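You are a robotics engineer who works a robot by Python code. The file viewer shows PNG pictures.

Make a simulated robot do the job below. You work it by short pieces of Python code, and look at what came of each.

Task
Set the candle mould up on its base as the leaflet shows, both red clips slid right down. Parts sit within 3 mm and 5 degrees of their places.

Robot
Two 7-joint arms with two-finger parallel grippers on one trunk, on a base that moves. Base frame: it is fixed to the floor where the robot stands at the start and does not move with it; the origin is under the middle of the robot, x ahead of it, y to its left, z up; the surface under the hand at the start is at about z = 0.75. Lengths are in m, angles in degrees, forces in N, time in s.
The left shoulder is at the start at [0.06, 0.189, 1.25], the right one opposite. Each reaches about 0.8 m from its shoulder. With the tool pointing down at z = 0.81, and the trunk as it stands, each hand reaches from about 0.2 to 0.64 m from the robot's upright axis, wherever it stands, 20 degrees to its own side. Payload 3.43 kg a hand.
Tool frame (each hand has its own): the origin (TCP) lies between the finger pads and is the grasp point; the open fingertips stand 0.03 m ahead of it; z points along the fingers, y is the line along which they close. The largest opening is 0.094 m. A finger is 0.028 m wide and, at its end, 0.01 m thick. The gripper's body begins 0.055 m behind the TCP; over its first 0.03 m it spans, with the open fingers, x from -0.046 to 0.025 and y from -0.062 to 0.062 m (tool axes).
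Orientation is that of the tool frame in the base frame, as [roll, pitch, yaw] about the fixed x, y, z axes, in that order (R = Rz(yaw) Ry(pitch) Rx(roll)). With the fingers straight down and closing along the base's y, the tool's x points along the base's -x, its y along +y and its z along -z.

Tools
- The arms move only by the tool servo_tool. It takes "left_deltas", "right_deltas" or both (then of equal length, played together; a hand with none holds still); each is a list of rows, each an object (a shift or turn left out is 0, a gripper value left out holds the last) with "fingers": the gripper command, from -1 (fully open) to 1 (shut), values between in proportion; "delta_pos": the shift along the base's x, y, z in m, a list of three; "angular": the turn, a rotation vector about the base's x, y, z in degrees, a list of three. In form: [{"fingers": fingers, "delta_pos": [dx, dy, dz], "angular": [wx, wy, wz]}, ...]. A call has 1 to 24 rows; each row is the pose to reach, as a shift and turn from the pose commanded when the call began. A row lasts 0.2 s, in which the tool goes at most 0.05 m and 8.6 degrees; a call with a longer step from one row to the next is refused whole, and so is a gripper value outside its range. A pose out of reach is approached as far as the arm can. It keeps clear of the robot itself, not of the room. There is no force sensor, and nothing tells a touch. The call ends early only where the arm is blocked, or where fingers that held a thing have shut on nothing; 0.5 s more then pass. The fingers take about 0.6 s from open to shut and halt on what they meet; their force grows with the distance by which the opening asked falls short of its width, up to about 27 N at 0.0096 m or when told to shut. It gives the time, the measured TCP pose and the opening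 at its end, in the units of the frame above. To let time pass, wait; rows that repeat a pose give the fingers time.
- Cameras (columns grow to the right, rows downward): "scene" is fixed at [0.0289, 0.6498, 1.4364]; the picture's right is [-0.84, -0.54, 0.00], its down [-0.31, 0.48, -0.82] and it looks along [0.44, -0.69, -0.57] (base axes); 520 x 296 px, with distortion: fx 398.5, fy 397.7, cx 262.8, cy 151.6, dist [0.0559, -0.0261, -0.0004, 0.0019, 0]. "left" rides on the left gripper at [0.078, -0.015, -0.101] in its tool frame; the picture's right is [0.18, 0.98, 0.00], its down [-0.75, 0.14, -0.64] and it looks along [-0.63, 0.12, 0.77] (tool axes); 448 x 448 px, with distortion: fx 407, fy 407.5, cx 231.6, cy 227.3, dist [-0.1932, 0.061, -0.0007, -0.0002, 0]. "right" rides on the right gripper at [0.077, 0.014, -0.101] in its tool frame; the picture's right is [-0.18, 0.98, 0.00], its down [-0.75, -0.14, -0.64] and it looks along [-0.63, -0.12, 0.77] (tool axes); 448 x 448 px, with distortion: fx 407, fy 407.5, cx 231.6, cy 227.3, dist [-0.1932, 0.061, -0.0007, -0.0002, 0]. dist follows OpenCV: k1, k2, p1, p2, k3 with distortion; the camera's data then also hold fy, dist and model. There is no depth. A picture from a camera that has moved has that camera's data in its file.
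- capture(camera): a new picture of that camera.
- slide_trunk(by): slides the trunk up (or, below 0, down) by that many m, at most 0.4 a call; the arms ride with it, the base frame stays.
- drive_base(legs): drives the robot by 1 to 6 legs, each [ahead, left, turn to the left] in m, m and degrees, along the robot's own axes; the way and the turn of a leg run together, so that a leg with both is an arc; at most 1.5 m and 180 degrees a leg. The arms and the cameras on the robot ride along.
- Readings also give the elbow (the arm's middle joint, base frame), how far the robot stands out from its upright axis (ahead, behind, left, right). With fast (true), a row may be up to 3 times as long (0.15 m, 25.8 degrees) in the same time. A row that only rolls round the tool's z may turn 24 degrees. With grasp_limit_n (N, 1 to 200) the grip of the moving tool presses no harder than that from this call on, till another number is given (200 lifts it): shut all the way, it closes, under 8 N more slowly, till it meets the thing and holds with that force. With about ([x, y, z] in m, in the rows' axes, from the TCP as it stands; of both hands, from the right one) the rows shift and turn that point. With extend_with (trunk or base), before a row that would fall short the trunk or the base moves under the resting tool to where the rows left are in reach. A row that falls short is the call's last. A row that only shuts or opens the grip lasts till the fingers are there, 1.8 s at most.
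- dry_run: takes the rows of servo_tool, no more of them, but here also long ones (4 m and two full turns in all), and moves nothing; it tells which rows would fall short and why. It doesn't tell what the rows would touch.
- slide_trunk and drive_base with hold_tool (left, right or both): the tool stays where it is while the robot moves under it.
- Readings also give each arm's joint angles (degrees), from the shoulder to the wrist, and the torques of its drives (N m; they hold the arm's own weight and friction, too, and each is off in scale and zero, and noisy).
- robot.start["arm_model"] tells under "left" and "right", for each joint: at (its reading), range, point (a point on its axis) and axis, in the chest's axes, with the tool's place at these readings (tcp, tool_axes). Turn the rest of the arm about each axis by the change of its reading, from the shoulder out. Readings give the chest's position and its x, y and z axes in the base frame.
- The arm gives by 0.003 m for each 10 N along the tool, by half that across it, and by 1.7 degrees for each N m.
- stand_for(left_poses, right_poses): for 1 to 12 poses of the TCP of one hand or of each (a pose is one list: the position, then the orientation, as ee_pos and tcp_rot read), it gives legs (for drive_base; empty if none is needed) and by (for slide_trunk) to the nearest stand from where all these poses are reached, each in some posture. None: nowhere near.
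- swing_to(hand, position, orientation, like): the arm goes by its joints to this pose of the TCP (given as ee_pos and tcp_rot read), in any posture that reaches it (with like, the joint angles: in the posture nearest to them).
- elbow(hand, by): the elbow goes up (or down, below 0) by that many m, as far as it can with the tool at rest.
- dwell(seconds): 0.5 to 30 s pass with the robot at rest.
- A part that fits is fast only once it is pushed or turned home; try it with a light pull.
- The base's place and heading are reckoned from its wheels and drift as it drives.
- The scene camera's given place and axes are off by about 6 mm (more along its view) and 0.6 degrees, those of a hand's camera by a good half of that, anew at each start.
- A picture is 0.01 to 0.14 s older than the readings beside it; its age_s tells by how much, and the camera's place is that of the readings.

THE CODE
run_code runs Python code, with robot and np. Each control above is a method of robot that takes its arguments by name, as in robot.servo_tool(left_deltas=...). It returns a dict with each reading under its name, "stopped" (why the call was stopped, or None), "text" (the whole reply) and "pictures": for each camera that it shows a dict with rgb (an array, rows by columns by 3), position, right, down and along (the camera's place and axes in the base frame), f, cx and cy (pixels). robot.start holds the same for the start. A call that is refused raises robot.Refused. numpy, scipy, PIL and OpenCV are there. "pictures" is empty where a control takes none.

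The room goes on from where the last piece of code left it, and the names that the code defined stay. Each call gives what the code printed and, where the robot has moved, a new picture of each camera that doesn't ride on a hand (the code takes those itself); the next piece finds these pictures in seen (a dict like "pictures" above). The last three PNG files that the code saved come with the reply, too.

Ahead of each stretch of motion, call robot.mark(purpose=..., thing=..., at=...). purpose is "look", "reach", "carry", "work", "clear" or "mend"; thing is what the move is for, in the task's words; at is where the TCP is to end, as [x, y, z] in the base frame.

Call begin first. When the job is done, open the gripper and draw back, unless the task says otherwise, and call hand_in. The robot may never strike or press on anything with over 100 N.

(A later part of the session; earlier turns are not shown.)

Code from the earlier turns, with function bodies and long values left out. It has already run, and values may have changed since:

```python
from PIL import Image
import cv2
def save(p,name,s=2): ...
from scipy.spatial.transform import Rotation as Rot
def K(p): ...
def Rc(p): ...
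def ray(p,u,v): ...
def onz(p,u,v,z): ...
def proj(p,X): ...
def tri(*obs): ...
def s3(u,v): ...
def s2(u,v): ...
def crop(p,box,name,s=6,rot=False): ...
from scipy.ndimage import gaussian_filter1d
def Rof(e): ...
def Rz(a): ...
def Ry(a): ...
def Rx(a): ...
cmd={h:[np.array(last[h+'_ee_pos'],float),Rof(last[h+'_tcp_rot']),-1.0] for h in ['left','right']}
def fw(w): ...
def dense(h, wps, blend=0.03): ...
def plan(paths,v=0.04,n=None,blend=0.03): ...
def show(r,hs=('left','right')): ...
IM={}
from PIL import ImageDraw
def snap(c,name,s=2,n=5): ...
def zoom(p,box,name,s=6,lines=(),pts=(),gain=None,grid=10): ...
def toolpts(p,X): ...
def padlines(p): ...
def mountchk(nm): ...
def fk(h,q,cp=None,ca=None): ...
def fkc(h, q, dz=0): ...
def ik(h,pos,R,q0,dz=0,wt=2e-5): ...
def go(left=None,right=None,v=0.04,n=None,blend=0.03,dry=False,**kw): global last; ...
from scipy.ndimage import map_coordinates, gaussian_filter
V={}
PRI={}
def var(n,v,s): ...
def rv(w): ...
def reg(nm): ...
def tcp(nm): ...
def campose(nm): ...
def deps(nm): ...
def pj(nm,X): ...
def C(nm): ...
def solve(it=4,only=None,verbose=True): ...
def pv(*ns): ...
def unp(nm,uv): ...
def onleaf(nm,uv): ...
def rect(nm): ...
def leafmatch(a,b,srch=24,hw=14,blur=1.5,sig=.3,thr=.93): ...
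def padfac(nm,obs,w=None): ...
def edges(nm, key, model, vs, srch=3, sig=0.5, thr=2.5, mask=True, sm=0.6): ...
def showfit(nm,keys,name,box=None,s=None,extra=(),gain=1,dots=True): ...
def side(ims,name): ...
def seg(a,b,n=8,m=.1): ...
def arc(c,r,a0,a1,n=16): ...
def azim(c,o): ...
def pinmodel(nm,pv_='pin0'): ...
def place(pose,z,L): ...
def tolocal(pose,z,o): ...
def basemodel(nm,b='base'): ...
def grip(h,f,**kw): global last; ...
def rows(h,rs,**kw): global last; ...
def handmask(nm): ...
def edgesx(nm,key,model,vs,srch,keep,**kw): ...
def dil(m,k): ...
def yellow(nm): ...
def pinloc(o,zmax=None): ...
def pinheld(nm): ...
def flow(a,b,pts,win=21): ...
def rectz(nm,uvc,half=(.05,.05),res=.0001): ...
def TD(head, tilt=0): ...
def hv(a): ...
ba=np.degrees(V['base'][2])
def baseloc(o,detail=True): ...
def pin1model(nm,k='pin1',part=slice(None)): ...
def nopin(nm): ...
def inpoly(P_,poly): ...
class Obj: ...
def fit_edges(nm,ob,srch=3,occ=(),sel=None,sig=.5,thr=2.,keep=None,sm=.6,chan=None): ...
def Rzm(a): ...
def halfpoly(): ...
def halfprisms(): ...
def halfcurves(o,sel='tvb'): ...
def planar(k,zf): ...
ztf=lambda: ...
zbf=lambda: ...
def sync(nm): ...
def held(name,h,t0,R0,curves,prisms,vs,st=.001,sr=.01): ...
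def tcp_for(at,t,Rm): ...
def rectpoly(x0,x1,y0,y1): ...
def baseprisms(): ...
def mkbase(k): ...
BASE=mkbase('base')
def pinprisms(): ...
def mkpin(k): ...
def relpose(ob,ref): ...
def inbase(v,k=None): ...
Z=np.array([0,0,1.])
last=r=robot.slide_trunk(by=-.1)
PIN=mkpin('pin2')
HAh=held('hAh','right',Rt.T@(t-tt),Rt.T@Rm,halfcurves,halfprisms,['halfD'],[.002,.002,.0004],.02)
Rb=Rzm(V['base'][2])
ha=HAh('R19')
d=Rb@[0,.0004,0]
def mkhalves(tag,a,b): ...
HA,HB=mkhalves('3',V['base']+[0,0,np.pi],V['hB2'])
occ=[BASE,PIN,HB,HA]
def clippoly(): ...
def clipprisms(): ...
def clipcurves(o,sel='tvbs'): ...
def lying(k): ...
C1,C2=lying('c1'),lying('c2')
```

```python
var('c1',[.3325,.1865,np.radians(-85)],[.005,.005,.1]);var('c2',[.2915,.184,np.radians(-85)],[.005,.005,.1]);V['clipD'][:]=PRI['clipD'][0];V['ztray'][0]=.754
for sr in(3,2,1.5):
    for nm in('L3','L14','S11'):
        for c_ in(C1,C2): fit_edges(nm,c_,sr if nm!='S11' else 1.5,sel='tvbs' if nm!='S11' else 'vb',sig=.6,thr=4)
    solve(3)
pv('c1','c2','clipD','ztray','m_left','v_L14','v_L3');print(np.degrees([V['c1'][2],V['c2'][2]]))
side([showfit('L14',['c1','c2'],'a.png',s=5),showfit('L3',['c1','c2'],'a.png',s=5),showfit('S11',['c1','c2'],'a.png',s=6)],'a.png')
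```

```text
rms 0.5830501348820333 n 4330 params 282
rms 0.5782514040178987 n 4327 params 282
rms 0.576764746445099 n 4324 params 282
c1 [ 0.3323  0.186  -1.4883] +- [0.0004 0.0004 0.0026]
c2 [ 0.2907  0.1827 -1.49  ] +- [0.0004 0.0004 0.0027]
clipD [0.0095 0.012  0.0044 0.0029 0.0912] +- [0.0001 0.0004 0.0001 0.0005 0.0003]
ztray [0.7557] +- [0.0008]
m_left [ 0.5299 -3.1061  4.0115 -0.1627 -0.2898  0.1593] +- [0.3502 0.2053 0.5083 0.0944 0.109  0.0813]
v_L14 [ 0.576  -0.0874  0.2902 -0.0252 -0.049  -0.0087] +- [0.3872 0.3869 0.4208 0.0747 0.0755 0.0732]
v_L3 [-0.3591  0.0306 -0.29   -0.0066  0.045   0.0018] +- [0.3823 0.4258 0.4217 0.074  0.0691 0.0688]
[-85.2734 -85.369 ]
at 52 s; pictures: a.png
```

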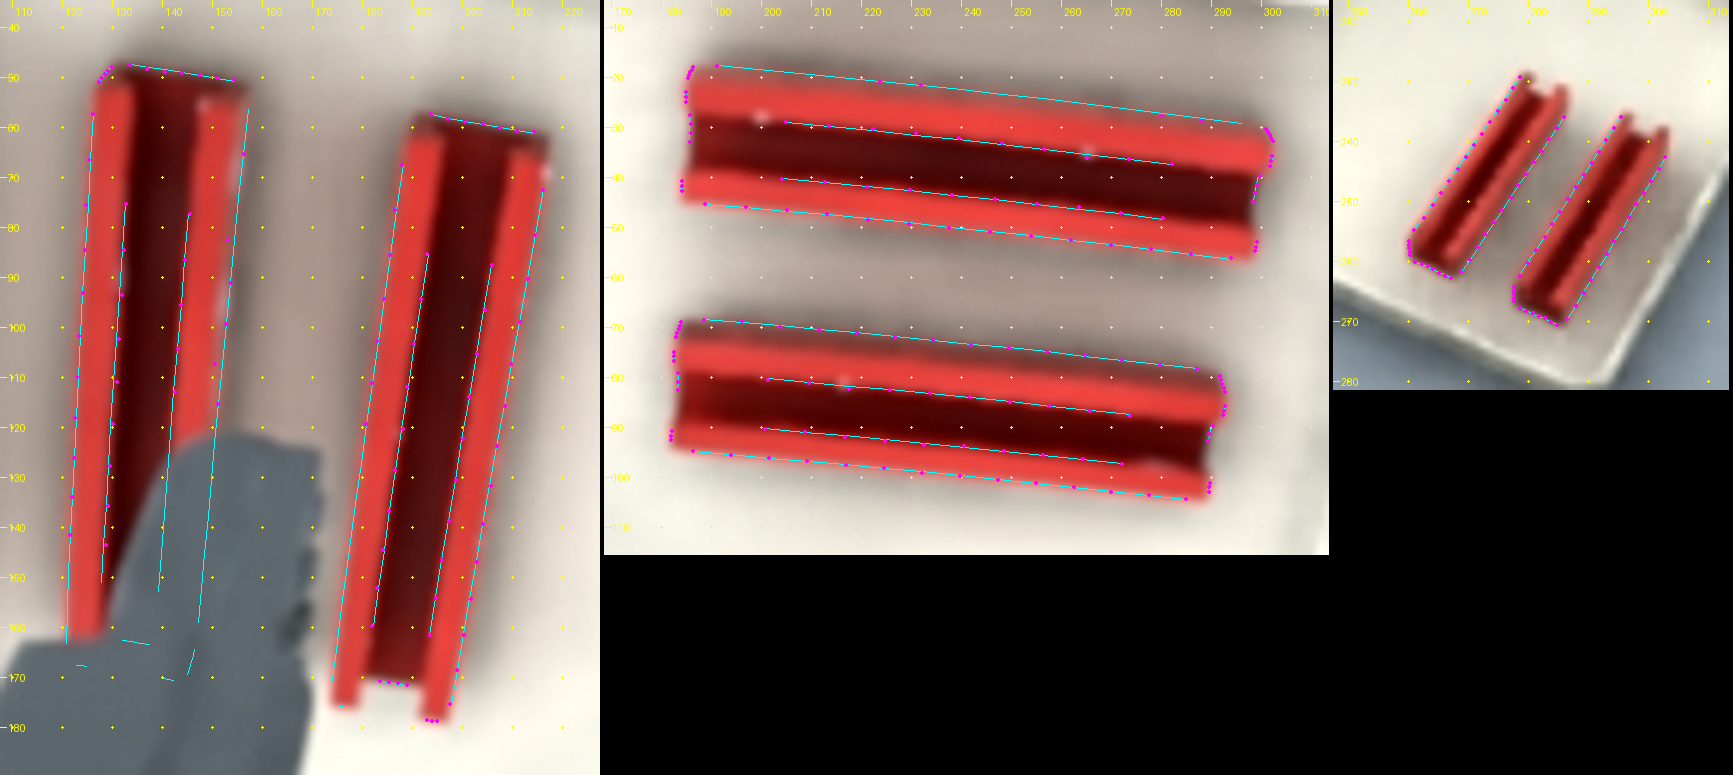

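```python
sync('R20');sync('L14')
def dry(**paths):
    o={}
    for h,w in paths.items(): o[h+'_deltas']=[dict(delta_pos=(np.array(p)-cmd[h][0]).tolist(),angular=(R*cmd[h][1].inv()).as_rotvec(degrees=True).tolist()) for p,R in w]
    print(robot.dry_run(**o)['text'])
def clipgrip(c):
    t,Rm=c.pose();return t+Rm@[.0325,0,.036],TD(np.degrees(V[c.name][2])+180)
g1,gR1=clipgrip(C1);g2,gR2=clipgrip(C2);print(g1,g2)
# clip in the left tool frame, and wanted in the right tool frame
t,Rm=C1.pose();cL=(gR1.as_matrix().T@(t-g1),gR1.as_matrix().T@Rm);print(cL)
cR=(np.array([-.002,0,.012+.092]),np.diag([1.,-1,-1]))
HR=Ry(-12)*TD(90,45);Hp=np.array([.41,.02,.95])
def other(tp,tR,a,b):
    Rm=tR.as_matrix()@a[1];t=tp+tR.apply(a[0]);R2=Rm@b[1].T;return t-R2@b[0],Rot.from_matrix(R2)
rp,rR=other(Hp,HR,cL,cR);print(rp,rR.as_matrix())
print('L',ik('left',Hp,HR,[0,30,35,100,60,45,-90]),ik('left',Hp,HR,[0,30,35,100,-60,45,-90]))
print('R',ik('right',rp,rR,[0,30,35,100,60,45,90]),ik('right',rp,rR,[0,30,35,100,-60,45,90]))
for nm,g,gR in(('c1',g1,gR1),('c2',g2,gR2)): print(nm,ik('left',g,gR,last['left_joint angles']))
for s in(1,-1):
    for z in(.99,.88): print(s,z,ik('right',np.r_[inbase([s*.045,0,0])[:2],z],TD(ba+(180 if s>0 else 0)),[10,30,32,100,0,15,0 if s>0 else 170]),ik('right',np.r_[inbase([s*.045,0,0])[:2],z],TD(ba+(180 if s>0 else 0)),[10,30,32,100,0,15,0 if s>0 else -170]))
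dry(left=[(g1+.06*Z,gR1),(g1,gR1),(g1+[.04,-.02,.12],gR1),(Hp,HR)])
dry(left=[(g2+.06*Z,gR2),(g2,gR2),(g2+[.08,-.02,.12],gR2),(Hp,HR)])
```

```text
sync right [ 0.0003 -0.0001 -0.0001] [-0.1089  0.1439  0.1031]
sync left [ 0.0007 -0.0012  0.0002] [ 0.1019 -0.0294  0.3545]
[0.3353 0.1502 0.7882] [0.2936 0.1468 0.7882]
(array([0.036 , 0.    , 0.0325]), array([[ 0.,  0., -1.],
       [ 0., -1., -0.],
       [-1., -0.,  0.]]))
[ 0.4045 -0.0497  0.9759] [[-0.147   0.9781  0.147 ]
 [ 0.7071  0.      0.7071]
 [ 0.6917  0.2079 -0.6917]]
L (array([  -4.1249,   12.8578,   60.5552,   85.1186,   83.8417,   44.4037, -165.7822]), np.float64(2.598541513481095e-05)) (array([  -4.1236,    0.523 ,   82.0981,   67.3775,   75.4642,   45.9423, -153.9303]), np.float64(4.5704381318134886e-05))
R (array([ 0.9796,  9.6338, 56.4745, 91.1037, 78.0961, 46.4284, 15.6352]), np.float64(2.3395861200095065e-05)) (array([ 0.9796, -2.0389, 75.8882, 75.9527, 71.5007, 48.3768, 25.3591]), np.float64(4.205684000822084e-05))
c1 (array([ -7.7071,  39.9371,  45.2258,  97.2379,  -2.7658,  -1.9364, -74.8104]), np.float64(4.3692948983338845e-05))
c2 (array([ -9.7782,  34.4668,  53.6245, 100.0562,  -0.9072,  -7.6843, -74.7001]), np.float64(9.812759581120745e-06))
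1 0.99 (array([10.0882, 23.3098, 23.2053, 97.8494, -0.2058, 36.0936,  6.4642]), np.float64(4.374491100860323e-06)) (array([10.0882, 23.3098, 23.2053, 97.8494, -0.2058, 36.0936,  6.4642]), np.float64(4.374491100860323e-06))
1 0.88 (array([10.0978, 37.2846, 28.8977, 92.1038, -0.3179, 22.1725,  6.5826]), np.float64(3.895306935777545e-06)) (array([10.0978, 37.2846, 28.8977, 92.1038, -0.3179, 22.1725,  6.5826]), np.float64(3.895306935777545e-06))
-1 0.99 (array([ 11.9091,  31.968 , -11.9232, 141.0915,  13.9778,  18.4705, 170.    ]), np.float64(0.017534395587102694)) (array([   7.8679,   21.3801,    8.159 ,  128.8379,   -1.4472,   22.0804, -170.    ]), np.float64(0.001650194409221842))
-1 0.88 (array([  8.5423,  52.2308,  -9.3466, 136.3521,  17.8388,   1.0475, 170.    ]), np.float64(0.0017338325066813766)) (array([   8.1848,   31.7076,   27.6778,  115.0831,   -1.7999,    5.9941, -170.    ]), np.float64(0.00029569568050304406))
every row is in reach
every row is in reach
at 52 s; pictures: scene
```

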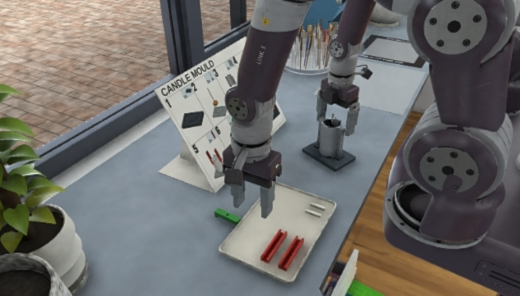

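```python
cRa=(np.array([.003,0,.012+.092]),np.diag([-1.,1,-1]));cRb=(np.array([-.003,0,.012+.092]),np.diag([1.,-1,-1]))
HR=Ry(-4)*TD(90,45);Hp=np.array([.395,.0,.95])
rp,rR=other(Hp,HR,cL,cRa);rpre=rp-.055*rR.apply([0,0,1]);print(rp,rpre)
print('L',ik('left',Hp,HR,[0,20,45,100,60,45,-140]));print('R',ik('right',rp,rR,[0,20,45,100,60,45,-140]),ik('right',rpre,rR,[0,20,45,100,60,45,-140]))
def obspose(s,d=.125,tilt=42): 
    p=inbase([s*.04,d,0]);p[2]=.895;return p,TD(ba+90,tilt)
for s in(-1,0,1): print(ik('left',*obspose(s),[-25,20,45,100,60,45,-140]))
robot.mark(purpose='clear',thing='second mould half',at=[.39,-.2,.99])
pr=cmd['right'][0].copy()
go(left=[(g1+.045*Z,gR1,fw(.034))],right=[(pr+.075*Z,),([.39,-.19,.995],TD(262,12),fw(.07)),(rpre,rR,fw(.05))],v=.04,blend=.025)
snap('left','L21');reg('L21')
for sr in(3,1.5):
    for c_ in(C1,C2): fit_edges('L21',c_,sr,sig=.6,thr=4)
    solve(2)
pv('c1','clipD','ztray','v_L21');showfit('L21',['c1','c2'],'a.png')
```

```text
[ 0.3931 -0.0689  0.9772] [ 0.3904 -0.1078  1.016 ]
L (array([  -7.4687,   18.4634,   51.2452,   90.4422,   80.8177,   44.8347, -156.7566]), np.float64(8.804849540562673e-06))
R (array([   4.2828,   15.5691,   46.9591,   95.7104,   69.0864,   49.2731, -155.7008]), np.float64(5.269719911280217e-06)) (array([  10.9719,   16.1941,   34.3634,  104.5067,   61.5135,   53.    , -153.4258]), np.float64(1.7501236573425096e-05))
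(array([ -24.5268,   40.632 ,   39.2573,   75.4448,   71.0829,   44.7084, -143.3261]), np.float64(4.7198561845887106e-06))
(array([ -23.7959,   48.5186,   31.9325,   68.6896,   65.0092,   47.3434, -135.5197]), np.float64(8.954906244343436e-06))
(array([ -23.1833,   57.2444,   24.3603,   60.4173,   59.1973,   50.986 , -127.4175]), np.float64(1.602163513235842e-05))
left [0.3349, 0.149, 0.8327] [-179.6, 0.0, 94.8] w 0.0356 q [-7.7, 29.6, 46.7, 101.2, 1.9, 3.3, -79.4] tq [0.58, -11.72, -7.04, -1.7, -0.08, 0.05, -0.02]
right [0.3899, -0.109, 1.0163] [-174.2, 44.9, -86.0] w 0.0494 q [11.0, 14.4, 37.7, 102.0, 61.0, 53.4, -152.3] tq [0.1, -9.28, -9.94, -2.17, 0.34, 0.62, 0.0]
t 55.3 stopped None chest [-0.0093, -0.0006, 1.1609]
rms 0.5798032242699873 n 4438 params 288
rms 0.5782829327021598 n 4438 params 288
c1 [ 0.3322  0.1858 -1.4885] +- [0.0003 0.0003 0.0019]
clipD [0.0095 0.0119 0.0045 0.0028 0.0911] +- [0.     0.0003 0.     0.0004 0.0003]
ztray [0.7561] +- [0.0007]
v_L21 [ 0.0173  0.4555 -0.3898 -0.007   0.0354 -0.0155] +- [0.3005 0.3109 0.3634 0.0771 0.0773 0.0674]
at 55 s; pictures: scene, L21.png, a.png
```

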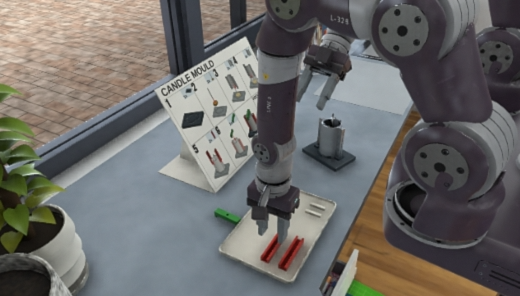

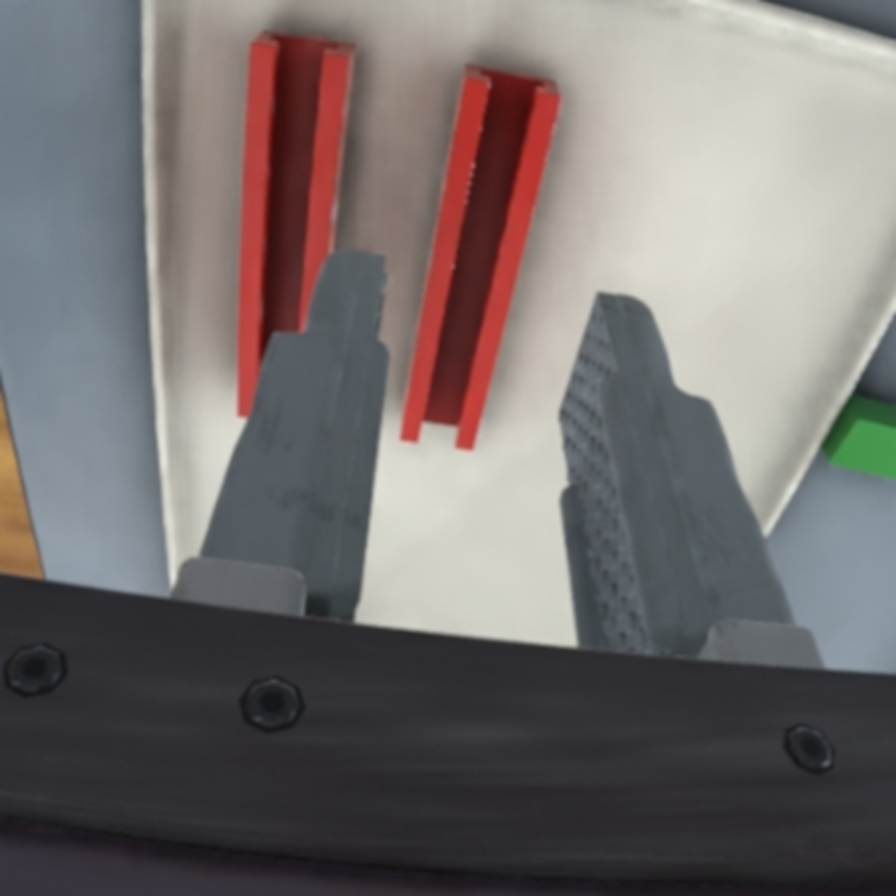

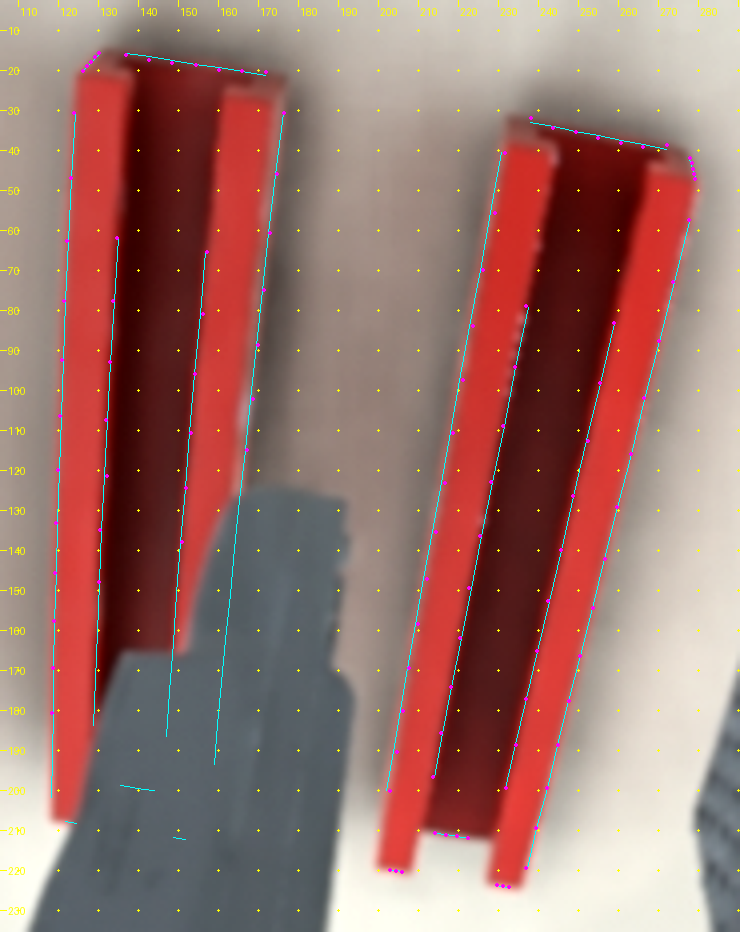

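```python
def profile(nm,ob,x,zs):
    t,Rm=ob.pose();ys=np.arange(-.013,.01301,.00005);im=IM[nm]['f32']
    for z in zs:
        pr=0
        for dz in(-.0005,0,.0005):
            uv=pj(nm,t+np.c_[ys*0+x,ys,ys*0+z+dz]@Rm.T);pr=pr+map_coordinates(im[...,0],[uv[:,1],uv[:,0]],order=3)
        g=np.gradient(gaussian_filter1d(pr,4));a=ys[np.where((ys>-.007)&(ys<-.002),-g,-9).argmax()];b=ys[np.where((ys<.007)&(ys>.002),g,-9).argmax()]
        print('%.1f:%.2f'%(z*1e3,(b-a)*1e3),end='  ')
    print()
zs=[.0015,.003,.005,.008,.012,.02,.03,.045,.06,.07,.078,.083,.086,.089]
profile('L21',C1,V['clipD'][1],zs);profile('L14',C1,V['clipD'][1],zs);profile('L3',C1,V['clipD'][1],zs);profile('L3',C2,V['clipD'][1],zs)
zoom(IM['L21'],(115,5,290,70),'a.png',9,gain=1.6,grid=0)
```

```text
1.5:9.05  3.0:9.15  5.0:8.90  8.0:9.00  12.0:8.95  20.0:8.90  30.0:9.20  45.0:9.10  60.0:9.05  70.0:9.15  78.0:9.00  83.0:9.05  86.0:11.80  89.0:12.05  
1.5:9.15  3.0:9.10  5.0:9.15  8.0:8.90  12.0:9.00  20.0:9.00  30.0:9.00  45.0:8.80  60.0:8.85  70.0:8.95  78.0:8.95  83.0:9.30  86.0:6.90  89.0:5.80  
1.5:9.40  3.0:9.15  5.0:8.55  8.0:7.70  12.0:8.25  20.0:8.65  30.0:8.55  45.0:8.50  60.0:8.85  70.0:8.50  78.0:9.10  83.0:8.60  86.0:9.10  89.0:9.45  
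1.5:9.00  3.0:8.60  5.0:8.45  8.0:8.55  12.0:8.75  20.0:8.55  30.0:8.20  45.0:8.60  60.0:8.45  70.0:8.55  78.0:8.45  83.0:8.20  86.0:8.55  89.0:9.05
at 55 s; pictures: a.png
```

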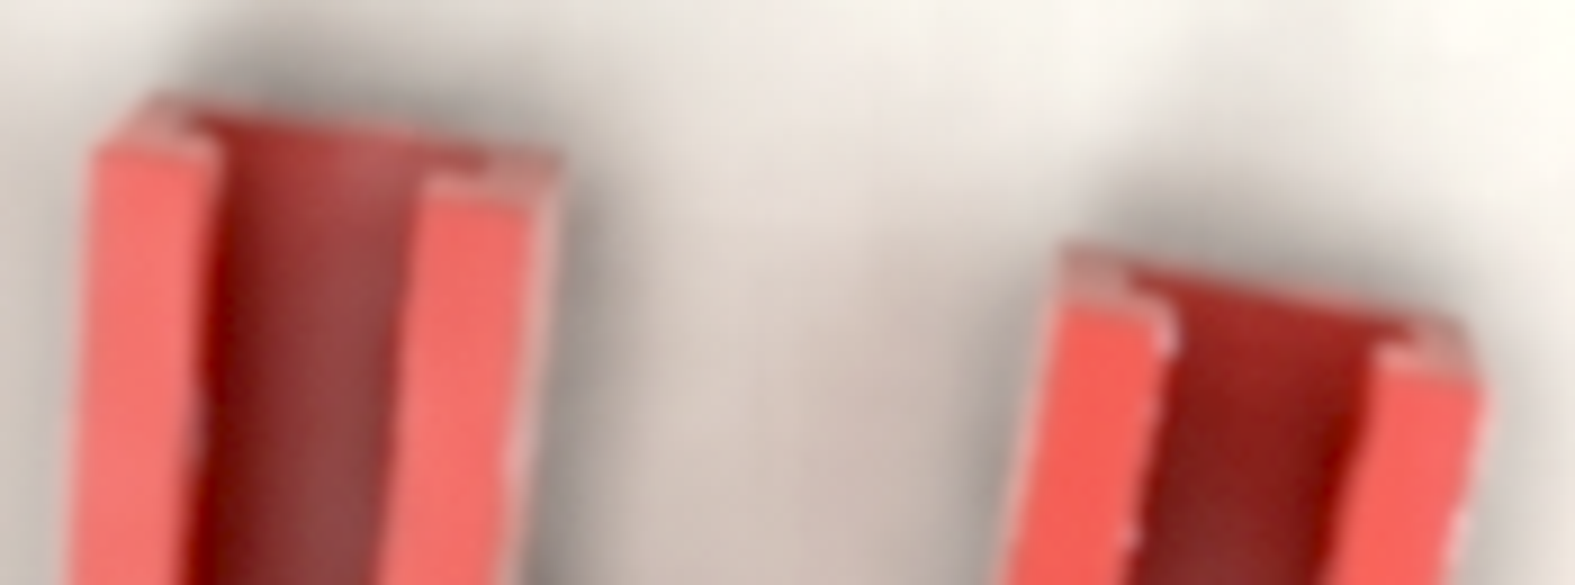

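```python
sync('L21')
t,Rm=C1.pose();g1=t+Rm@[V['clipD'][1]+.020,0,.036];gR1=Rz(np.degrees(V['c1'][2])+180-cmd['left'][1].as_euler('xyz',degrees=True)[2])*cmd['left'][1]
robot.mark(purpose='reach',thing='first red clip',at=g1.tolist())
go(left=[(g1+.02*Z,gR1,fw(.03)),(g1,)],v=.02,blend=.005)
snap('left','L22',0);reg('L22')
for sr in(3,1.5): fit_edges('L22',C1,sr,sig=.6,thr=4);solve(2)
t,Rm=C1.pose();tt,Rt=tcp('L22');e=Rm.T@(tt+Rt@[0,0,.03]-t);print(e)
assert abs(e[1])<.002 and e[0]<.005
sync('L22')
grip('left',1)
assert .016<last['left_gripper_width']<.021
C1L=held('c1L','left',Rt.T@(t-tt),Rt.T@Rm,clipcurves,clipprisms,['clipD'],[.001,.002,.0005],.02)
robot.mark(purpose='carry',thing='first red clip',at=Hp.tolist())
p0=cmd['left'][0].copy()
go(left=[(p0+.05*Z,),(p0+[.03,-.02,.12],TD(94,3)),(Hp,HR)],v=.04,blend=.03)
snap('left','L23');reg('L23');snap('right','R23');reg('R23');snap('scene','S23',3)
```

```text
sync left [-0.0003 -0.0004 -0.0006] [-0.0474  0.3288  0.0398]
left [0.3345, 0.1496, 0.7884] [-179.6, -0.1, 94.2] w 0.0288 q [-7.7, 33.8, 55.3, 89.9, 1.0, 1.9, -78.9] tq [0.12, -11.98, -6.71, -1.34, -0.1, 0.03, 0.04]
t 56.6 stopped None chest [-0.0098, 0.0001, 1.16]
rms 0.5822038310989752 n 4492 params 294
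rms 0.579247268772842 n 4495 params 294
[0.0029 0.0002 0.0356]
sync left [-0.0001  0.0003  0.0008] [ 0.0971  0.0665 -0.3829]
left [0.3346, 0.1492, 0.7883] [-179.6, -0.1, 94.3] w 0.0187 q [-7.8, 31.7, 58.5, 87.6, 0.8, 3.0, -78.7] tq [0.49, -11.1, -6.86, -1.98, 0.0, 0.03, -0.05]
t 57.2 stopped None chest [-0.0093, -0.0004, 1.1594]
left [0.3941, 0.0004, 0.9515] [174.4, 44.8, 86.5] w 0.0187 q [-7.4, 4.6, 74.6, 72.3, 73.0, 46.6, -145.0] tq [0.43, -10.73, -9.03, -4.14, 0.44, 0.68, -0.04]
t 60.0 stopped None chest [-0.0092, -0.0004, 1.1594]
at 60 s; pictures: scene, L23.png, R23.png, S23.png
```

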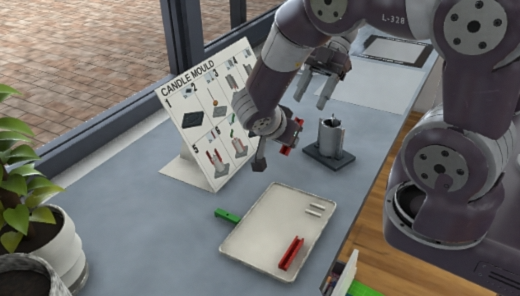

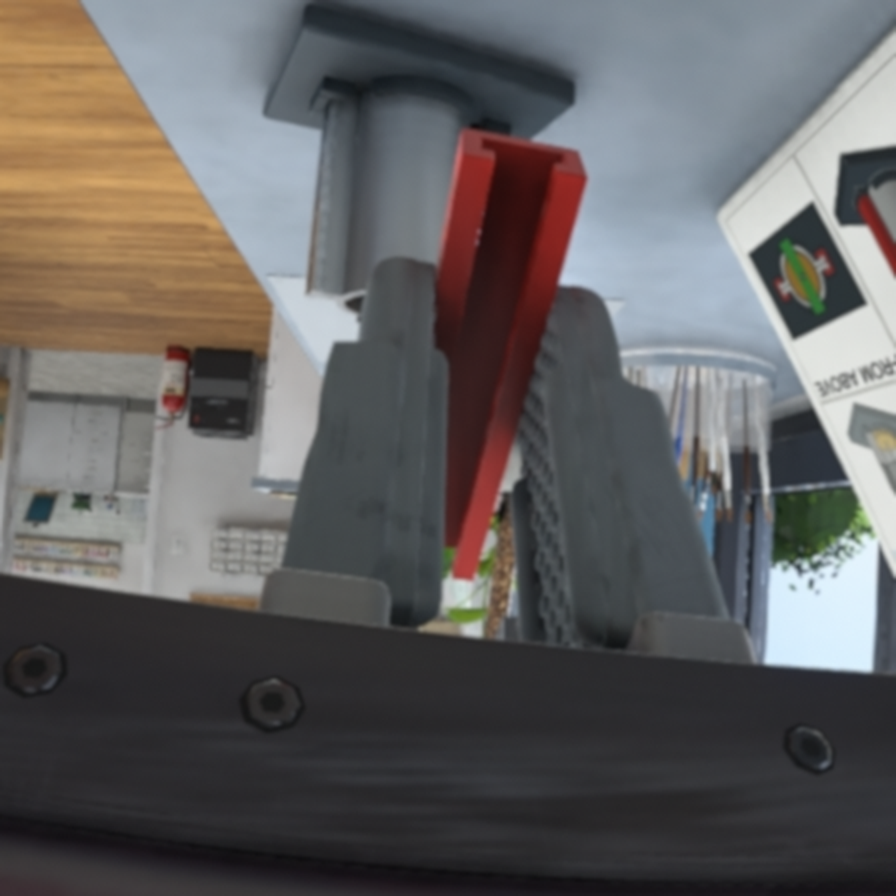

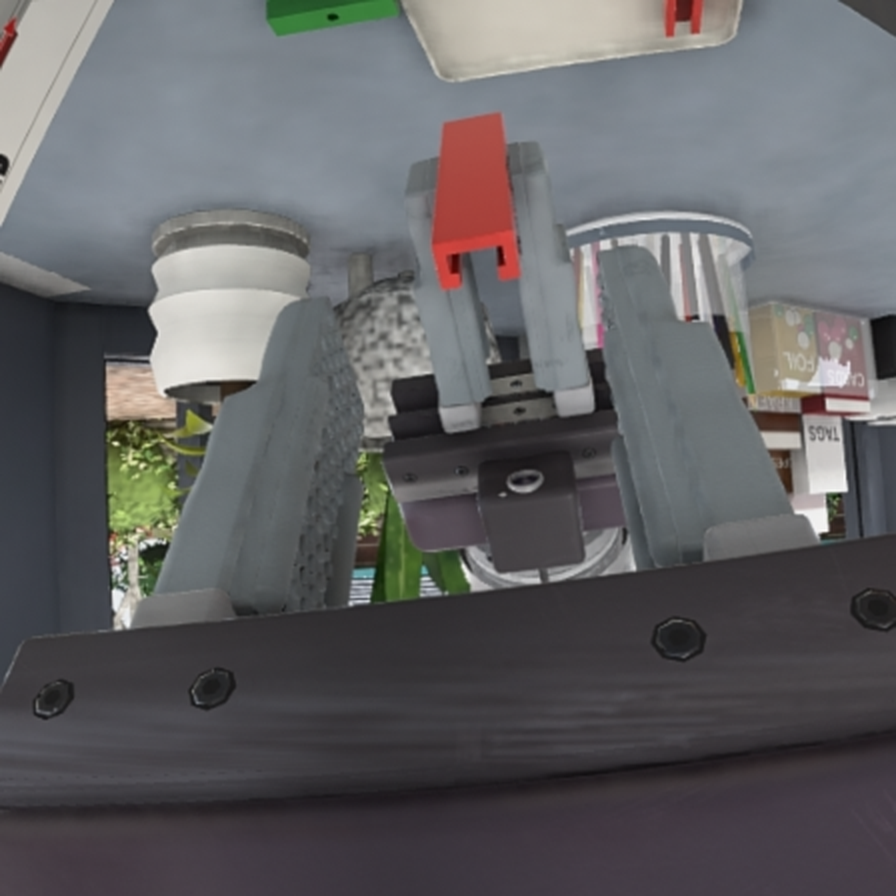

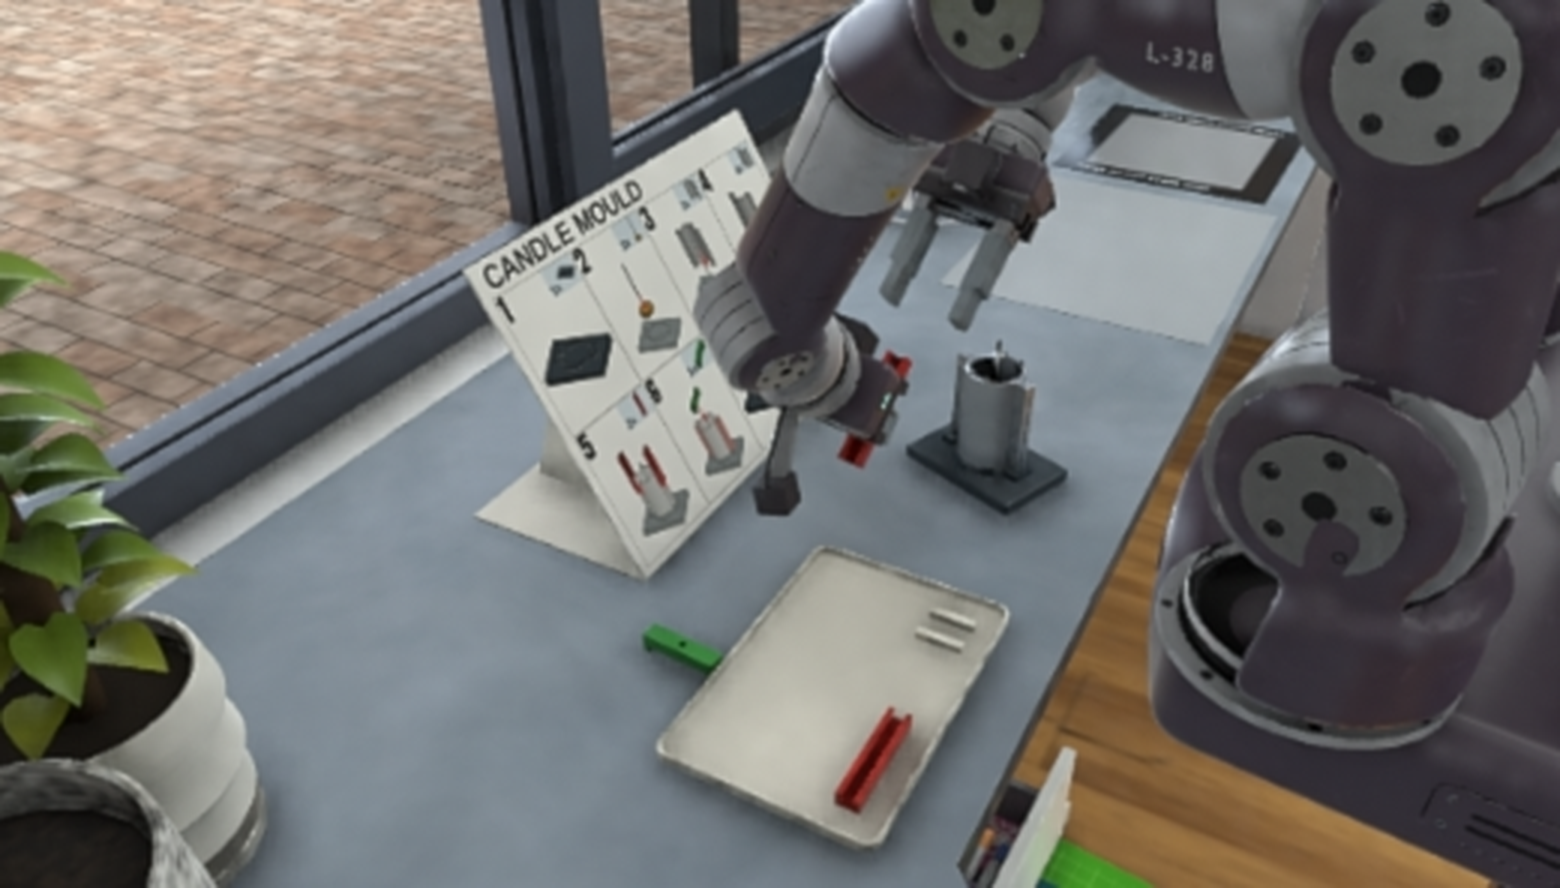

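```python
var('clipI',[.0065,.003],[.001,.001])
_cc=clipcurves
def clipcurves2(o,sel='tvbs'):
    out=_cc(o,sel);w,D,sl,tb,L=V['clipD'];ch,lt=V['clipI']
    if 'e' in sel:
        z=L if o[2]>.05 else 0
        out.append(seg([tb,-ch,z],[tb,ch,z],6,.15))
        if o[0]<0: out.append(seg([0,-w,z],[0,w,z],7,.12))
        for s in(-1,1):
            out+=[seg([tb,s*ch,z],[D-lt,s*ch,z],3,.25),seg([D-lt,s*ch,z],[D-lt,s*sl,z],2,.4),seg([0,s*w,z],[D,s*w,z],4,.2)]
            if o[0]>.0135: out.append(seg([D,s*sl,z],[D,s*w,z],3,.3))
    return out
def upgrade(at):
    def f(nm):
        o=at(nm);o.curves=clipcurves2;o.vs=o.vs+['clipI'];return o
    f.rel=at.rel;return f
C1L=upgrade(C1L);cl=C1L('L23');occ=[BASE,PIN,HB,HA,cl]
leafmatch('R1','L23',srch=10,blur=2.5)
for sr in(4,2,1.5):
    fit_edges('L23',cl,sr,sel='vbse',thr=2);fit_edges('R23',cl,sr,sel='tvbse',thr=3)
    fit_edges('L23',BASE,min(sr,2),occ,sel=False);fit_edges('L23',HB,min(sr,2),occ,sel='vp')
    solve(2)
pv('c1L','clipD','clipI','ztray','m_left','m_right','v_L23','v_R23')
side([showfit('L23',['c1L'],'a.png',box=(210,55,305,150),s=8),showfit('R23',['c1L'],'a.png',s=8)],'a.png');showfit('L23',['base','hB3'],'b.png')
def rectplane(nm,ob,z,x0,x1,y0,y1,res=.00003,gamma=1):
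    t,Rm=ob.pose();gy,gx=np.meshgrid(np.arange(y0,y1,res),np.arange(x0,x1,res))
    uv=pj(nm,t+np.c_[gx.ravel(),gy.ravel(),gx.ravel()*0+z]@Rm.T).reshape(*gx.shape,2).astype(np.float32)
    im=Image.fromarray(cv2.remap(IM[nm]['rgb'],uv[...,0],uv[...,1],cv2.INTER_CUBIC));d=ImageDraw.Draw(im)
    for x in range(int(np.ceil(x0*1e3)),int(x1*1e3)+1):
        for y in range(int(np.ceil(y0*1e3)),int(y1*1e3)+1):
            a,b=(y/1e3-y0)/res,(x/1e3-x0)/res;r_=2 if x%5==0 and y%5==0 else .8;d.ellipse([a-r_,b-r_,a+r_,b+r_],fill='yellow' if x or y else 'cyan')
    return im
side([rectplane('L23',cl,0,-.003,.017,-.012,.012),rectplane('R23',cl,V['clipD'][4],-.003,.017,-.012,.012)],'c.png')
```

```text
R1 L23 21
rms 0.6022060305399811 n 4705 params 314
rms 0.5854689415003189 n 4707 params 314
rms 0.5828702151965013 n 4704 params 314
c1L [ 0.001  -0.      0.      0.0037 -0.0039  0.004 ] +- [0.0002 0.0001 0.0004 0.0062 0.0024 0.0015]
clipD [0.0095 0.0121 0.0045 0.0031 0.0913] +- [0.     0.0001 0.     0.0001 0.0002]
clipI [0.0065 0.0037] +- [0.0001 0.0001]
ztray [0.755] +- [0.0005]
m_left [ 0.5656 -2.9983  4.0882 -0.1472 -0.2827  0.1669] +- [0.2995 0.1828 0.4344 0.087  0.1012 0.0719]
m_right [ 6.1403 -0.5581 -6.0115  0.1201 -0.3706 -0.0579] +- [0.2731 0.1363 0.384  0.0681 0.0816 0.0576]
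v_L23 [-0.0433 -0.1458  0.0898  0.0227 -0.0782  0.0137] +- [0.2912 0.3739 0.3118 0.0621 0.0577 0.0606]
v_R23 [ 0.3768  0.1495 -0.1973 -0.0239  0.0185  0.0302] +- [0.3052 0.4594 0.3746 0.0756 0.0739 0.0747]
at 60 s; pictures: a.png, b.png, c.png
```

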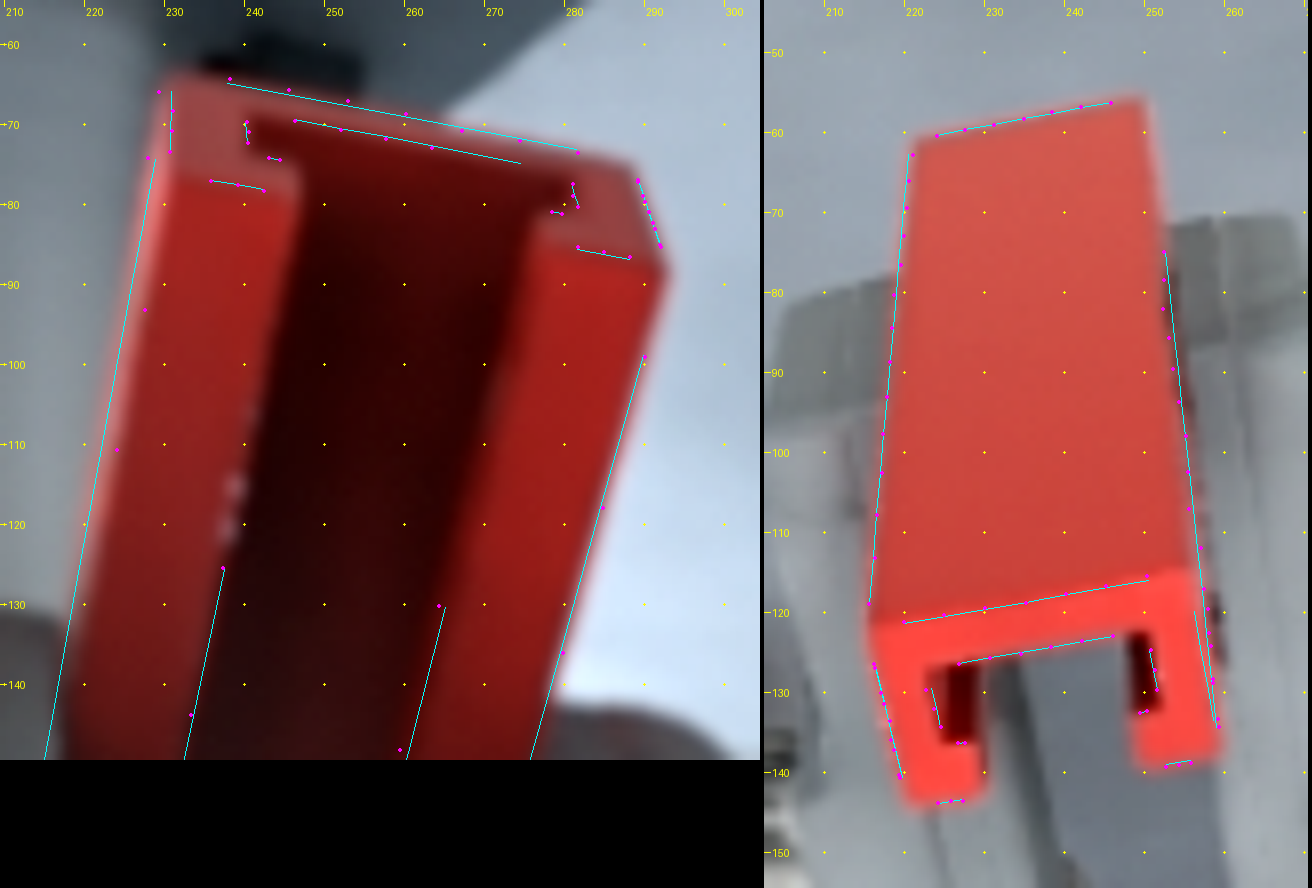

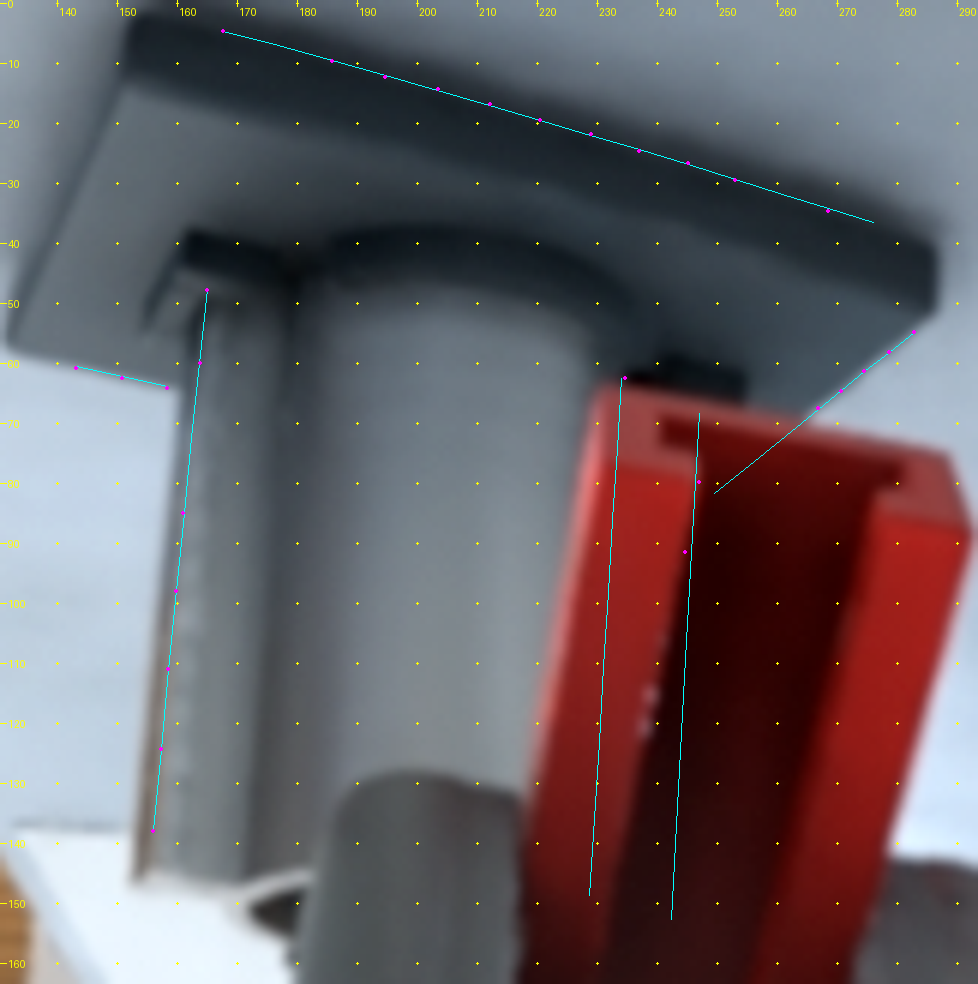

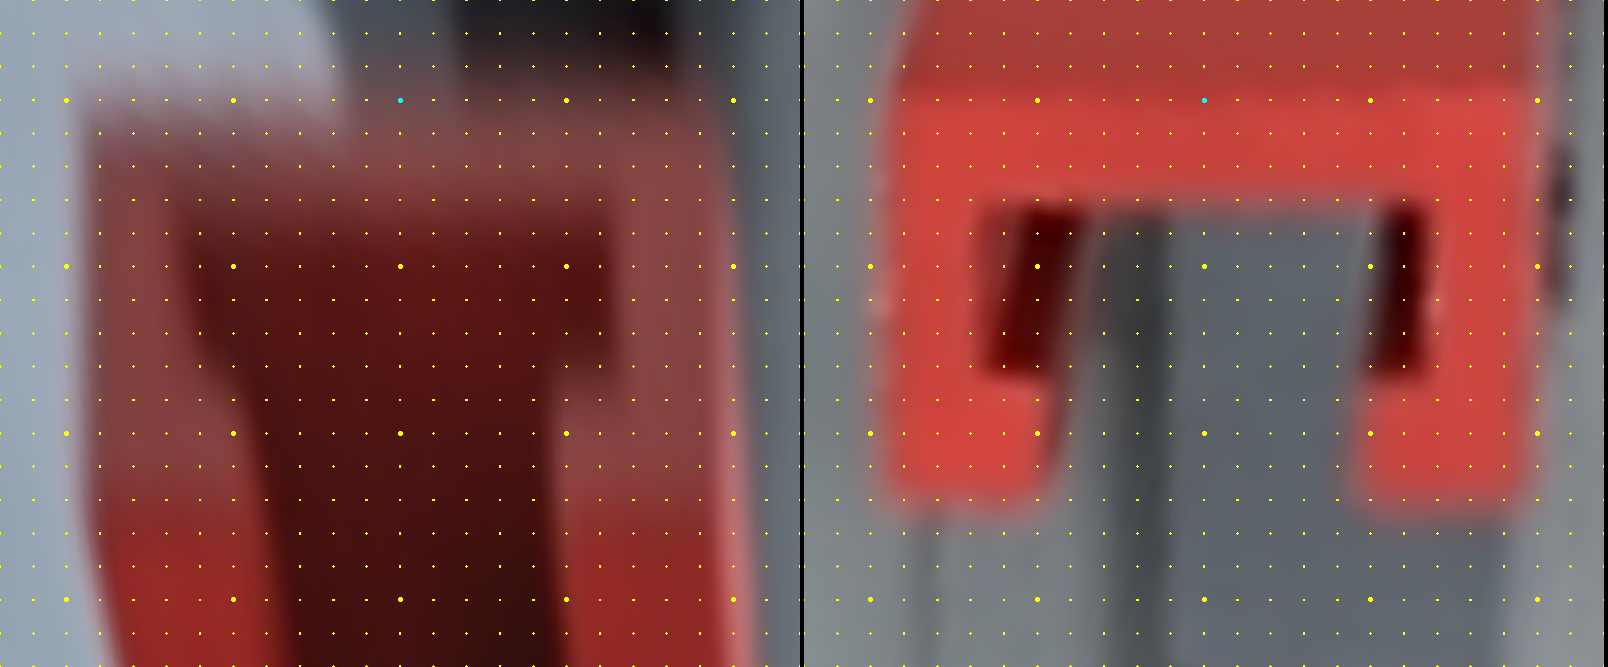

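```python
def hides(s,X,o):
    t,Rm=s.pose();Xl=(X-t)@Rm;ol=(o-t)@Rm;d=ol-Xl;Ln=np.linalg.norm(d,axis=1);d/=Ln[:,None]
    Q=Xl[:,None]+np.arange(.0012,min(.33,Ln.min()),.0008)[None,:,None]*d[:,None];h=np.zeros(len(X),bool)
    for poly,z0,z1 in s.prisms(): h|=(inpoly(Q,np.array(poly))&(Q[...,2]>z0)&(Q[...,2]<z1)).any(1)
    return h
Obj.hides=hides
fit_edges('L23',BASE,1.5,occ,sel=False);fit_edges('L23',HB,1.5,occ,sel='vp');solve(2)
sync('L23');sync('R23')
def takepose(cl,rel):
    t,Rm=cl.pose();R2=Rm@rel[1].T;return t-R2@rel[0],Rot.from_matrix(R2)
cRa=(np.array([.002,0,.1032]),np.diag([-1.,1,-1]));cRb=(np.array([-.002,0,.1032]),np.diag([1.,-1,-1]))
rp,rR=takepose(cl,cRa);print(rp)
robot.mark(purpose='reach',thing='first red clip',at=rp.tolist())
go(right=[(rp-.03*rR.apply(Z),rR,fw(.04)),(rp,rR,fw(.03))],v=.02,blend=.01)
snap('right','R24',0);reg('R24');snap('left','L24',0);reg('L24');cl=C1L('L24');occ=[BASE,PIN,HB,HA,cl]
leafmatch('L23','L24',srch=6)
for sr in(3,1.5):
    fit_edges('R24',cl,sr,sel='tvbse',thr=3);fit_edges('L24',BASE,1.5,occ,sel=False);solve(2)
t,Rm=cl.pose();tt,Rt=tcp('R24');e=Rm.T@(tt+Rt@[0,0,.02]-t);print(e,Rot.from_matrix(Rm.T@Rt).as_euler('xyz',degrees=True))
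showfit('R24',['c1L'],'a.png');pv('clipD','clipI')
```

```text
rms 0.5823244212956787 n 4702 params 314
sync left [-0.0007  0.0002  0.0004] [ 0.0446 -0.133   0.4865]
sync right [ 0.0003 -0.0005 -0.0001] [-0.0115 -0.0387 -0.0392]
[ 0.3932 -0.0684  0.9758]
right [0.3929, -0.0688, 0.976] [-174.3, 44.7, -85.5] w 0.0293 q [4.1, 21.5, 36.6, 102.4, 70.7, 48.5, -158.7] tq [0.11, -9.97, -9.95, -1.95, 0.23, 0.69, 0.01]
t 61.6 stopped None chest [-0.0093, -0.0003, 1.1594]
L23 L24 30
rms 0.5821157588797718 n 4837 params 326
rms 0.5793036340564333 n 4842 params 326
[ 0.0023 -0.0002  0.0831] [-179.99      0.0872  179.9265]
clipD [0.0095 0.0121 0.0045 0.0032 0.0914] +- [0.     0.0001 0.     0.0001 0.0002]
clipI [0.0066 0.0037] +- [0.0001 0.0001]
at 62 s; pictures: scene, a.png
```

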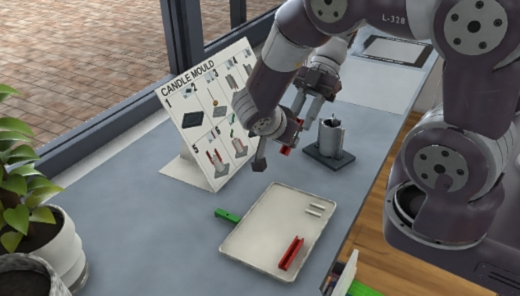

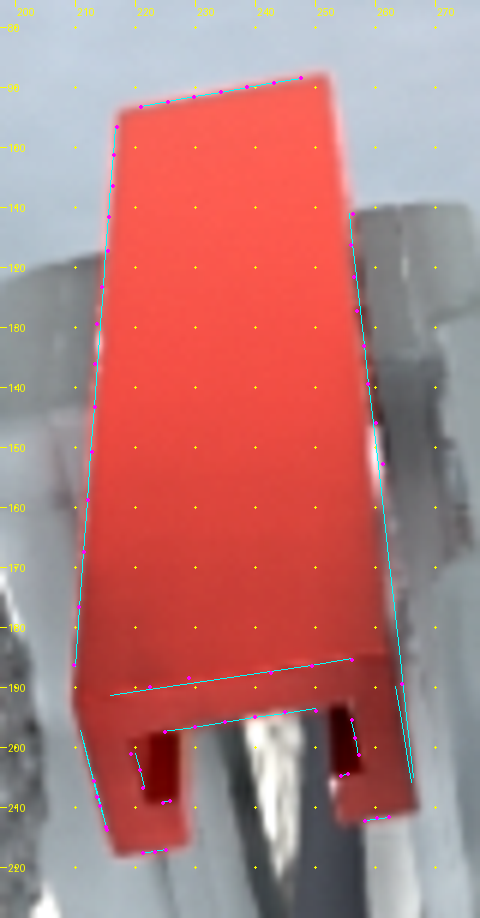

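```python
sync('R24');sync('L24')
grip('right',1);assert .017<last['right_gripper_width']<.021
grip('left',-1)
C1R=upgrade(held('c1R','right',Rt.T@(t-tt),Rt.T@Rm,clipcurves,clipprisms,['clipD'],[.001,.001,.0005],.01))
def mould():
    a,b=V[HA.name],V[HB.name];return np.r_[(a[:2]+b[:2])/2,zbf()],Rzm((a[2]-np.pi+b[2])/2)
def cliptarget(s,zb):
    t,Rm=mould();mid=(V['clipD'][3]+V['clipD'][1]-V['clipI'][1])/2
    return t+Rm@[s*(V['halfD'][2]-.002+mid),0,zb],Rm@Rzm(0 if s<0 else np.pi)
H=V['halfD'][6]
tp,tR=tcp_for(C1R,*cliptarget(-1,H+.006));print(tp)
op,oR=obspose(-1,.12,44);op=op+Rb@[.006,0,0]
robot.mark(purpose='carry',thing='first red clip',at=tp.tolist())
pr=cmd['right'][0].copy();pl=cmd['left'][0].copy()
go(right=[(pr+[0,-.045,.02],),([.365,-.185,1.02],TD(235,12)),(tp+.03*Z,TD(175)),(tp,tR)],left=[(op,oR)],v=.045,blend=.025)
snap('right','R25');reg('R25');snap('left','L25');reg('L25');snap('scene','S25',3)
```

```text
sync right [-0.0001  0.0004  0.0004] [ 0.1282  0.1422 -0.156 ]
sync left [-0.0003  0.0002  0.0002] [-0.0007  0.032  -0.029 ]
right [0.3927, -0.069, 0.9762] [-174.2, 44.7, -85.4] w 0.0191 q [4.1, 21.4, 36.6, 102.5, 70.7, 48.4, -158.7] tq [0.1, -9.67, -10.03, -2.2, 0.24, 0.59, 0.04]
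t 62.2 stopped None chest [-0.0093, -0.0003, 1.1594]
left [0.3939, 0.0003, 0.9514] [174.2, 45.0, 85.9] w 0.0941 q [-7.4, 4.8, 74.6, 72.1, 72.7, 46.8, -145.1] tq [0.27, -10.88, -9.27, -4.23, 0.4, 0.61, -0.02]
t 63.4 stopped None chest [-0.0092, -0.0003, 1.1594]
[ 0.3477 -0.2323  0.9749]
left [0.3905, -0.12, 0.8936] [-179.7, 44.0, 73.8] w 0.0941 q [-24.3, 32.7, 62.0, 52.4, 65.4, 49.5, -134.0] tq [-0.25, -14.9, -9.07, -4.31, 0.5, 0.51, 0.05]
right [0.3485, -0.2331, 0.9743] [179.9, 0.0, 163.8] w 0.0191 q [8.4, 20.2, 14.9, 124.3, 0.0, 21.0, 7.7] tq [0.03, -9.14, -8.29, -1.82, 0.02, 0.05, -0.03]
t 67.7 stopped None chest [-0.0091, -0.0009, 1.1594]
at 68 s; pictures: scene, R25.png, L25.png, S25.png
```

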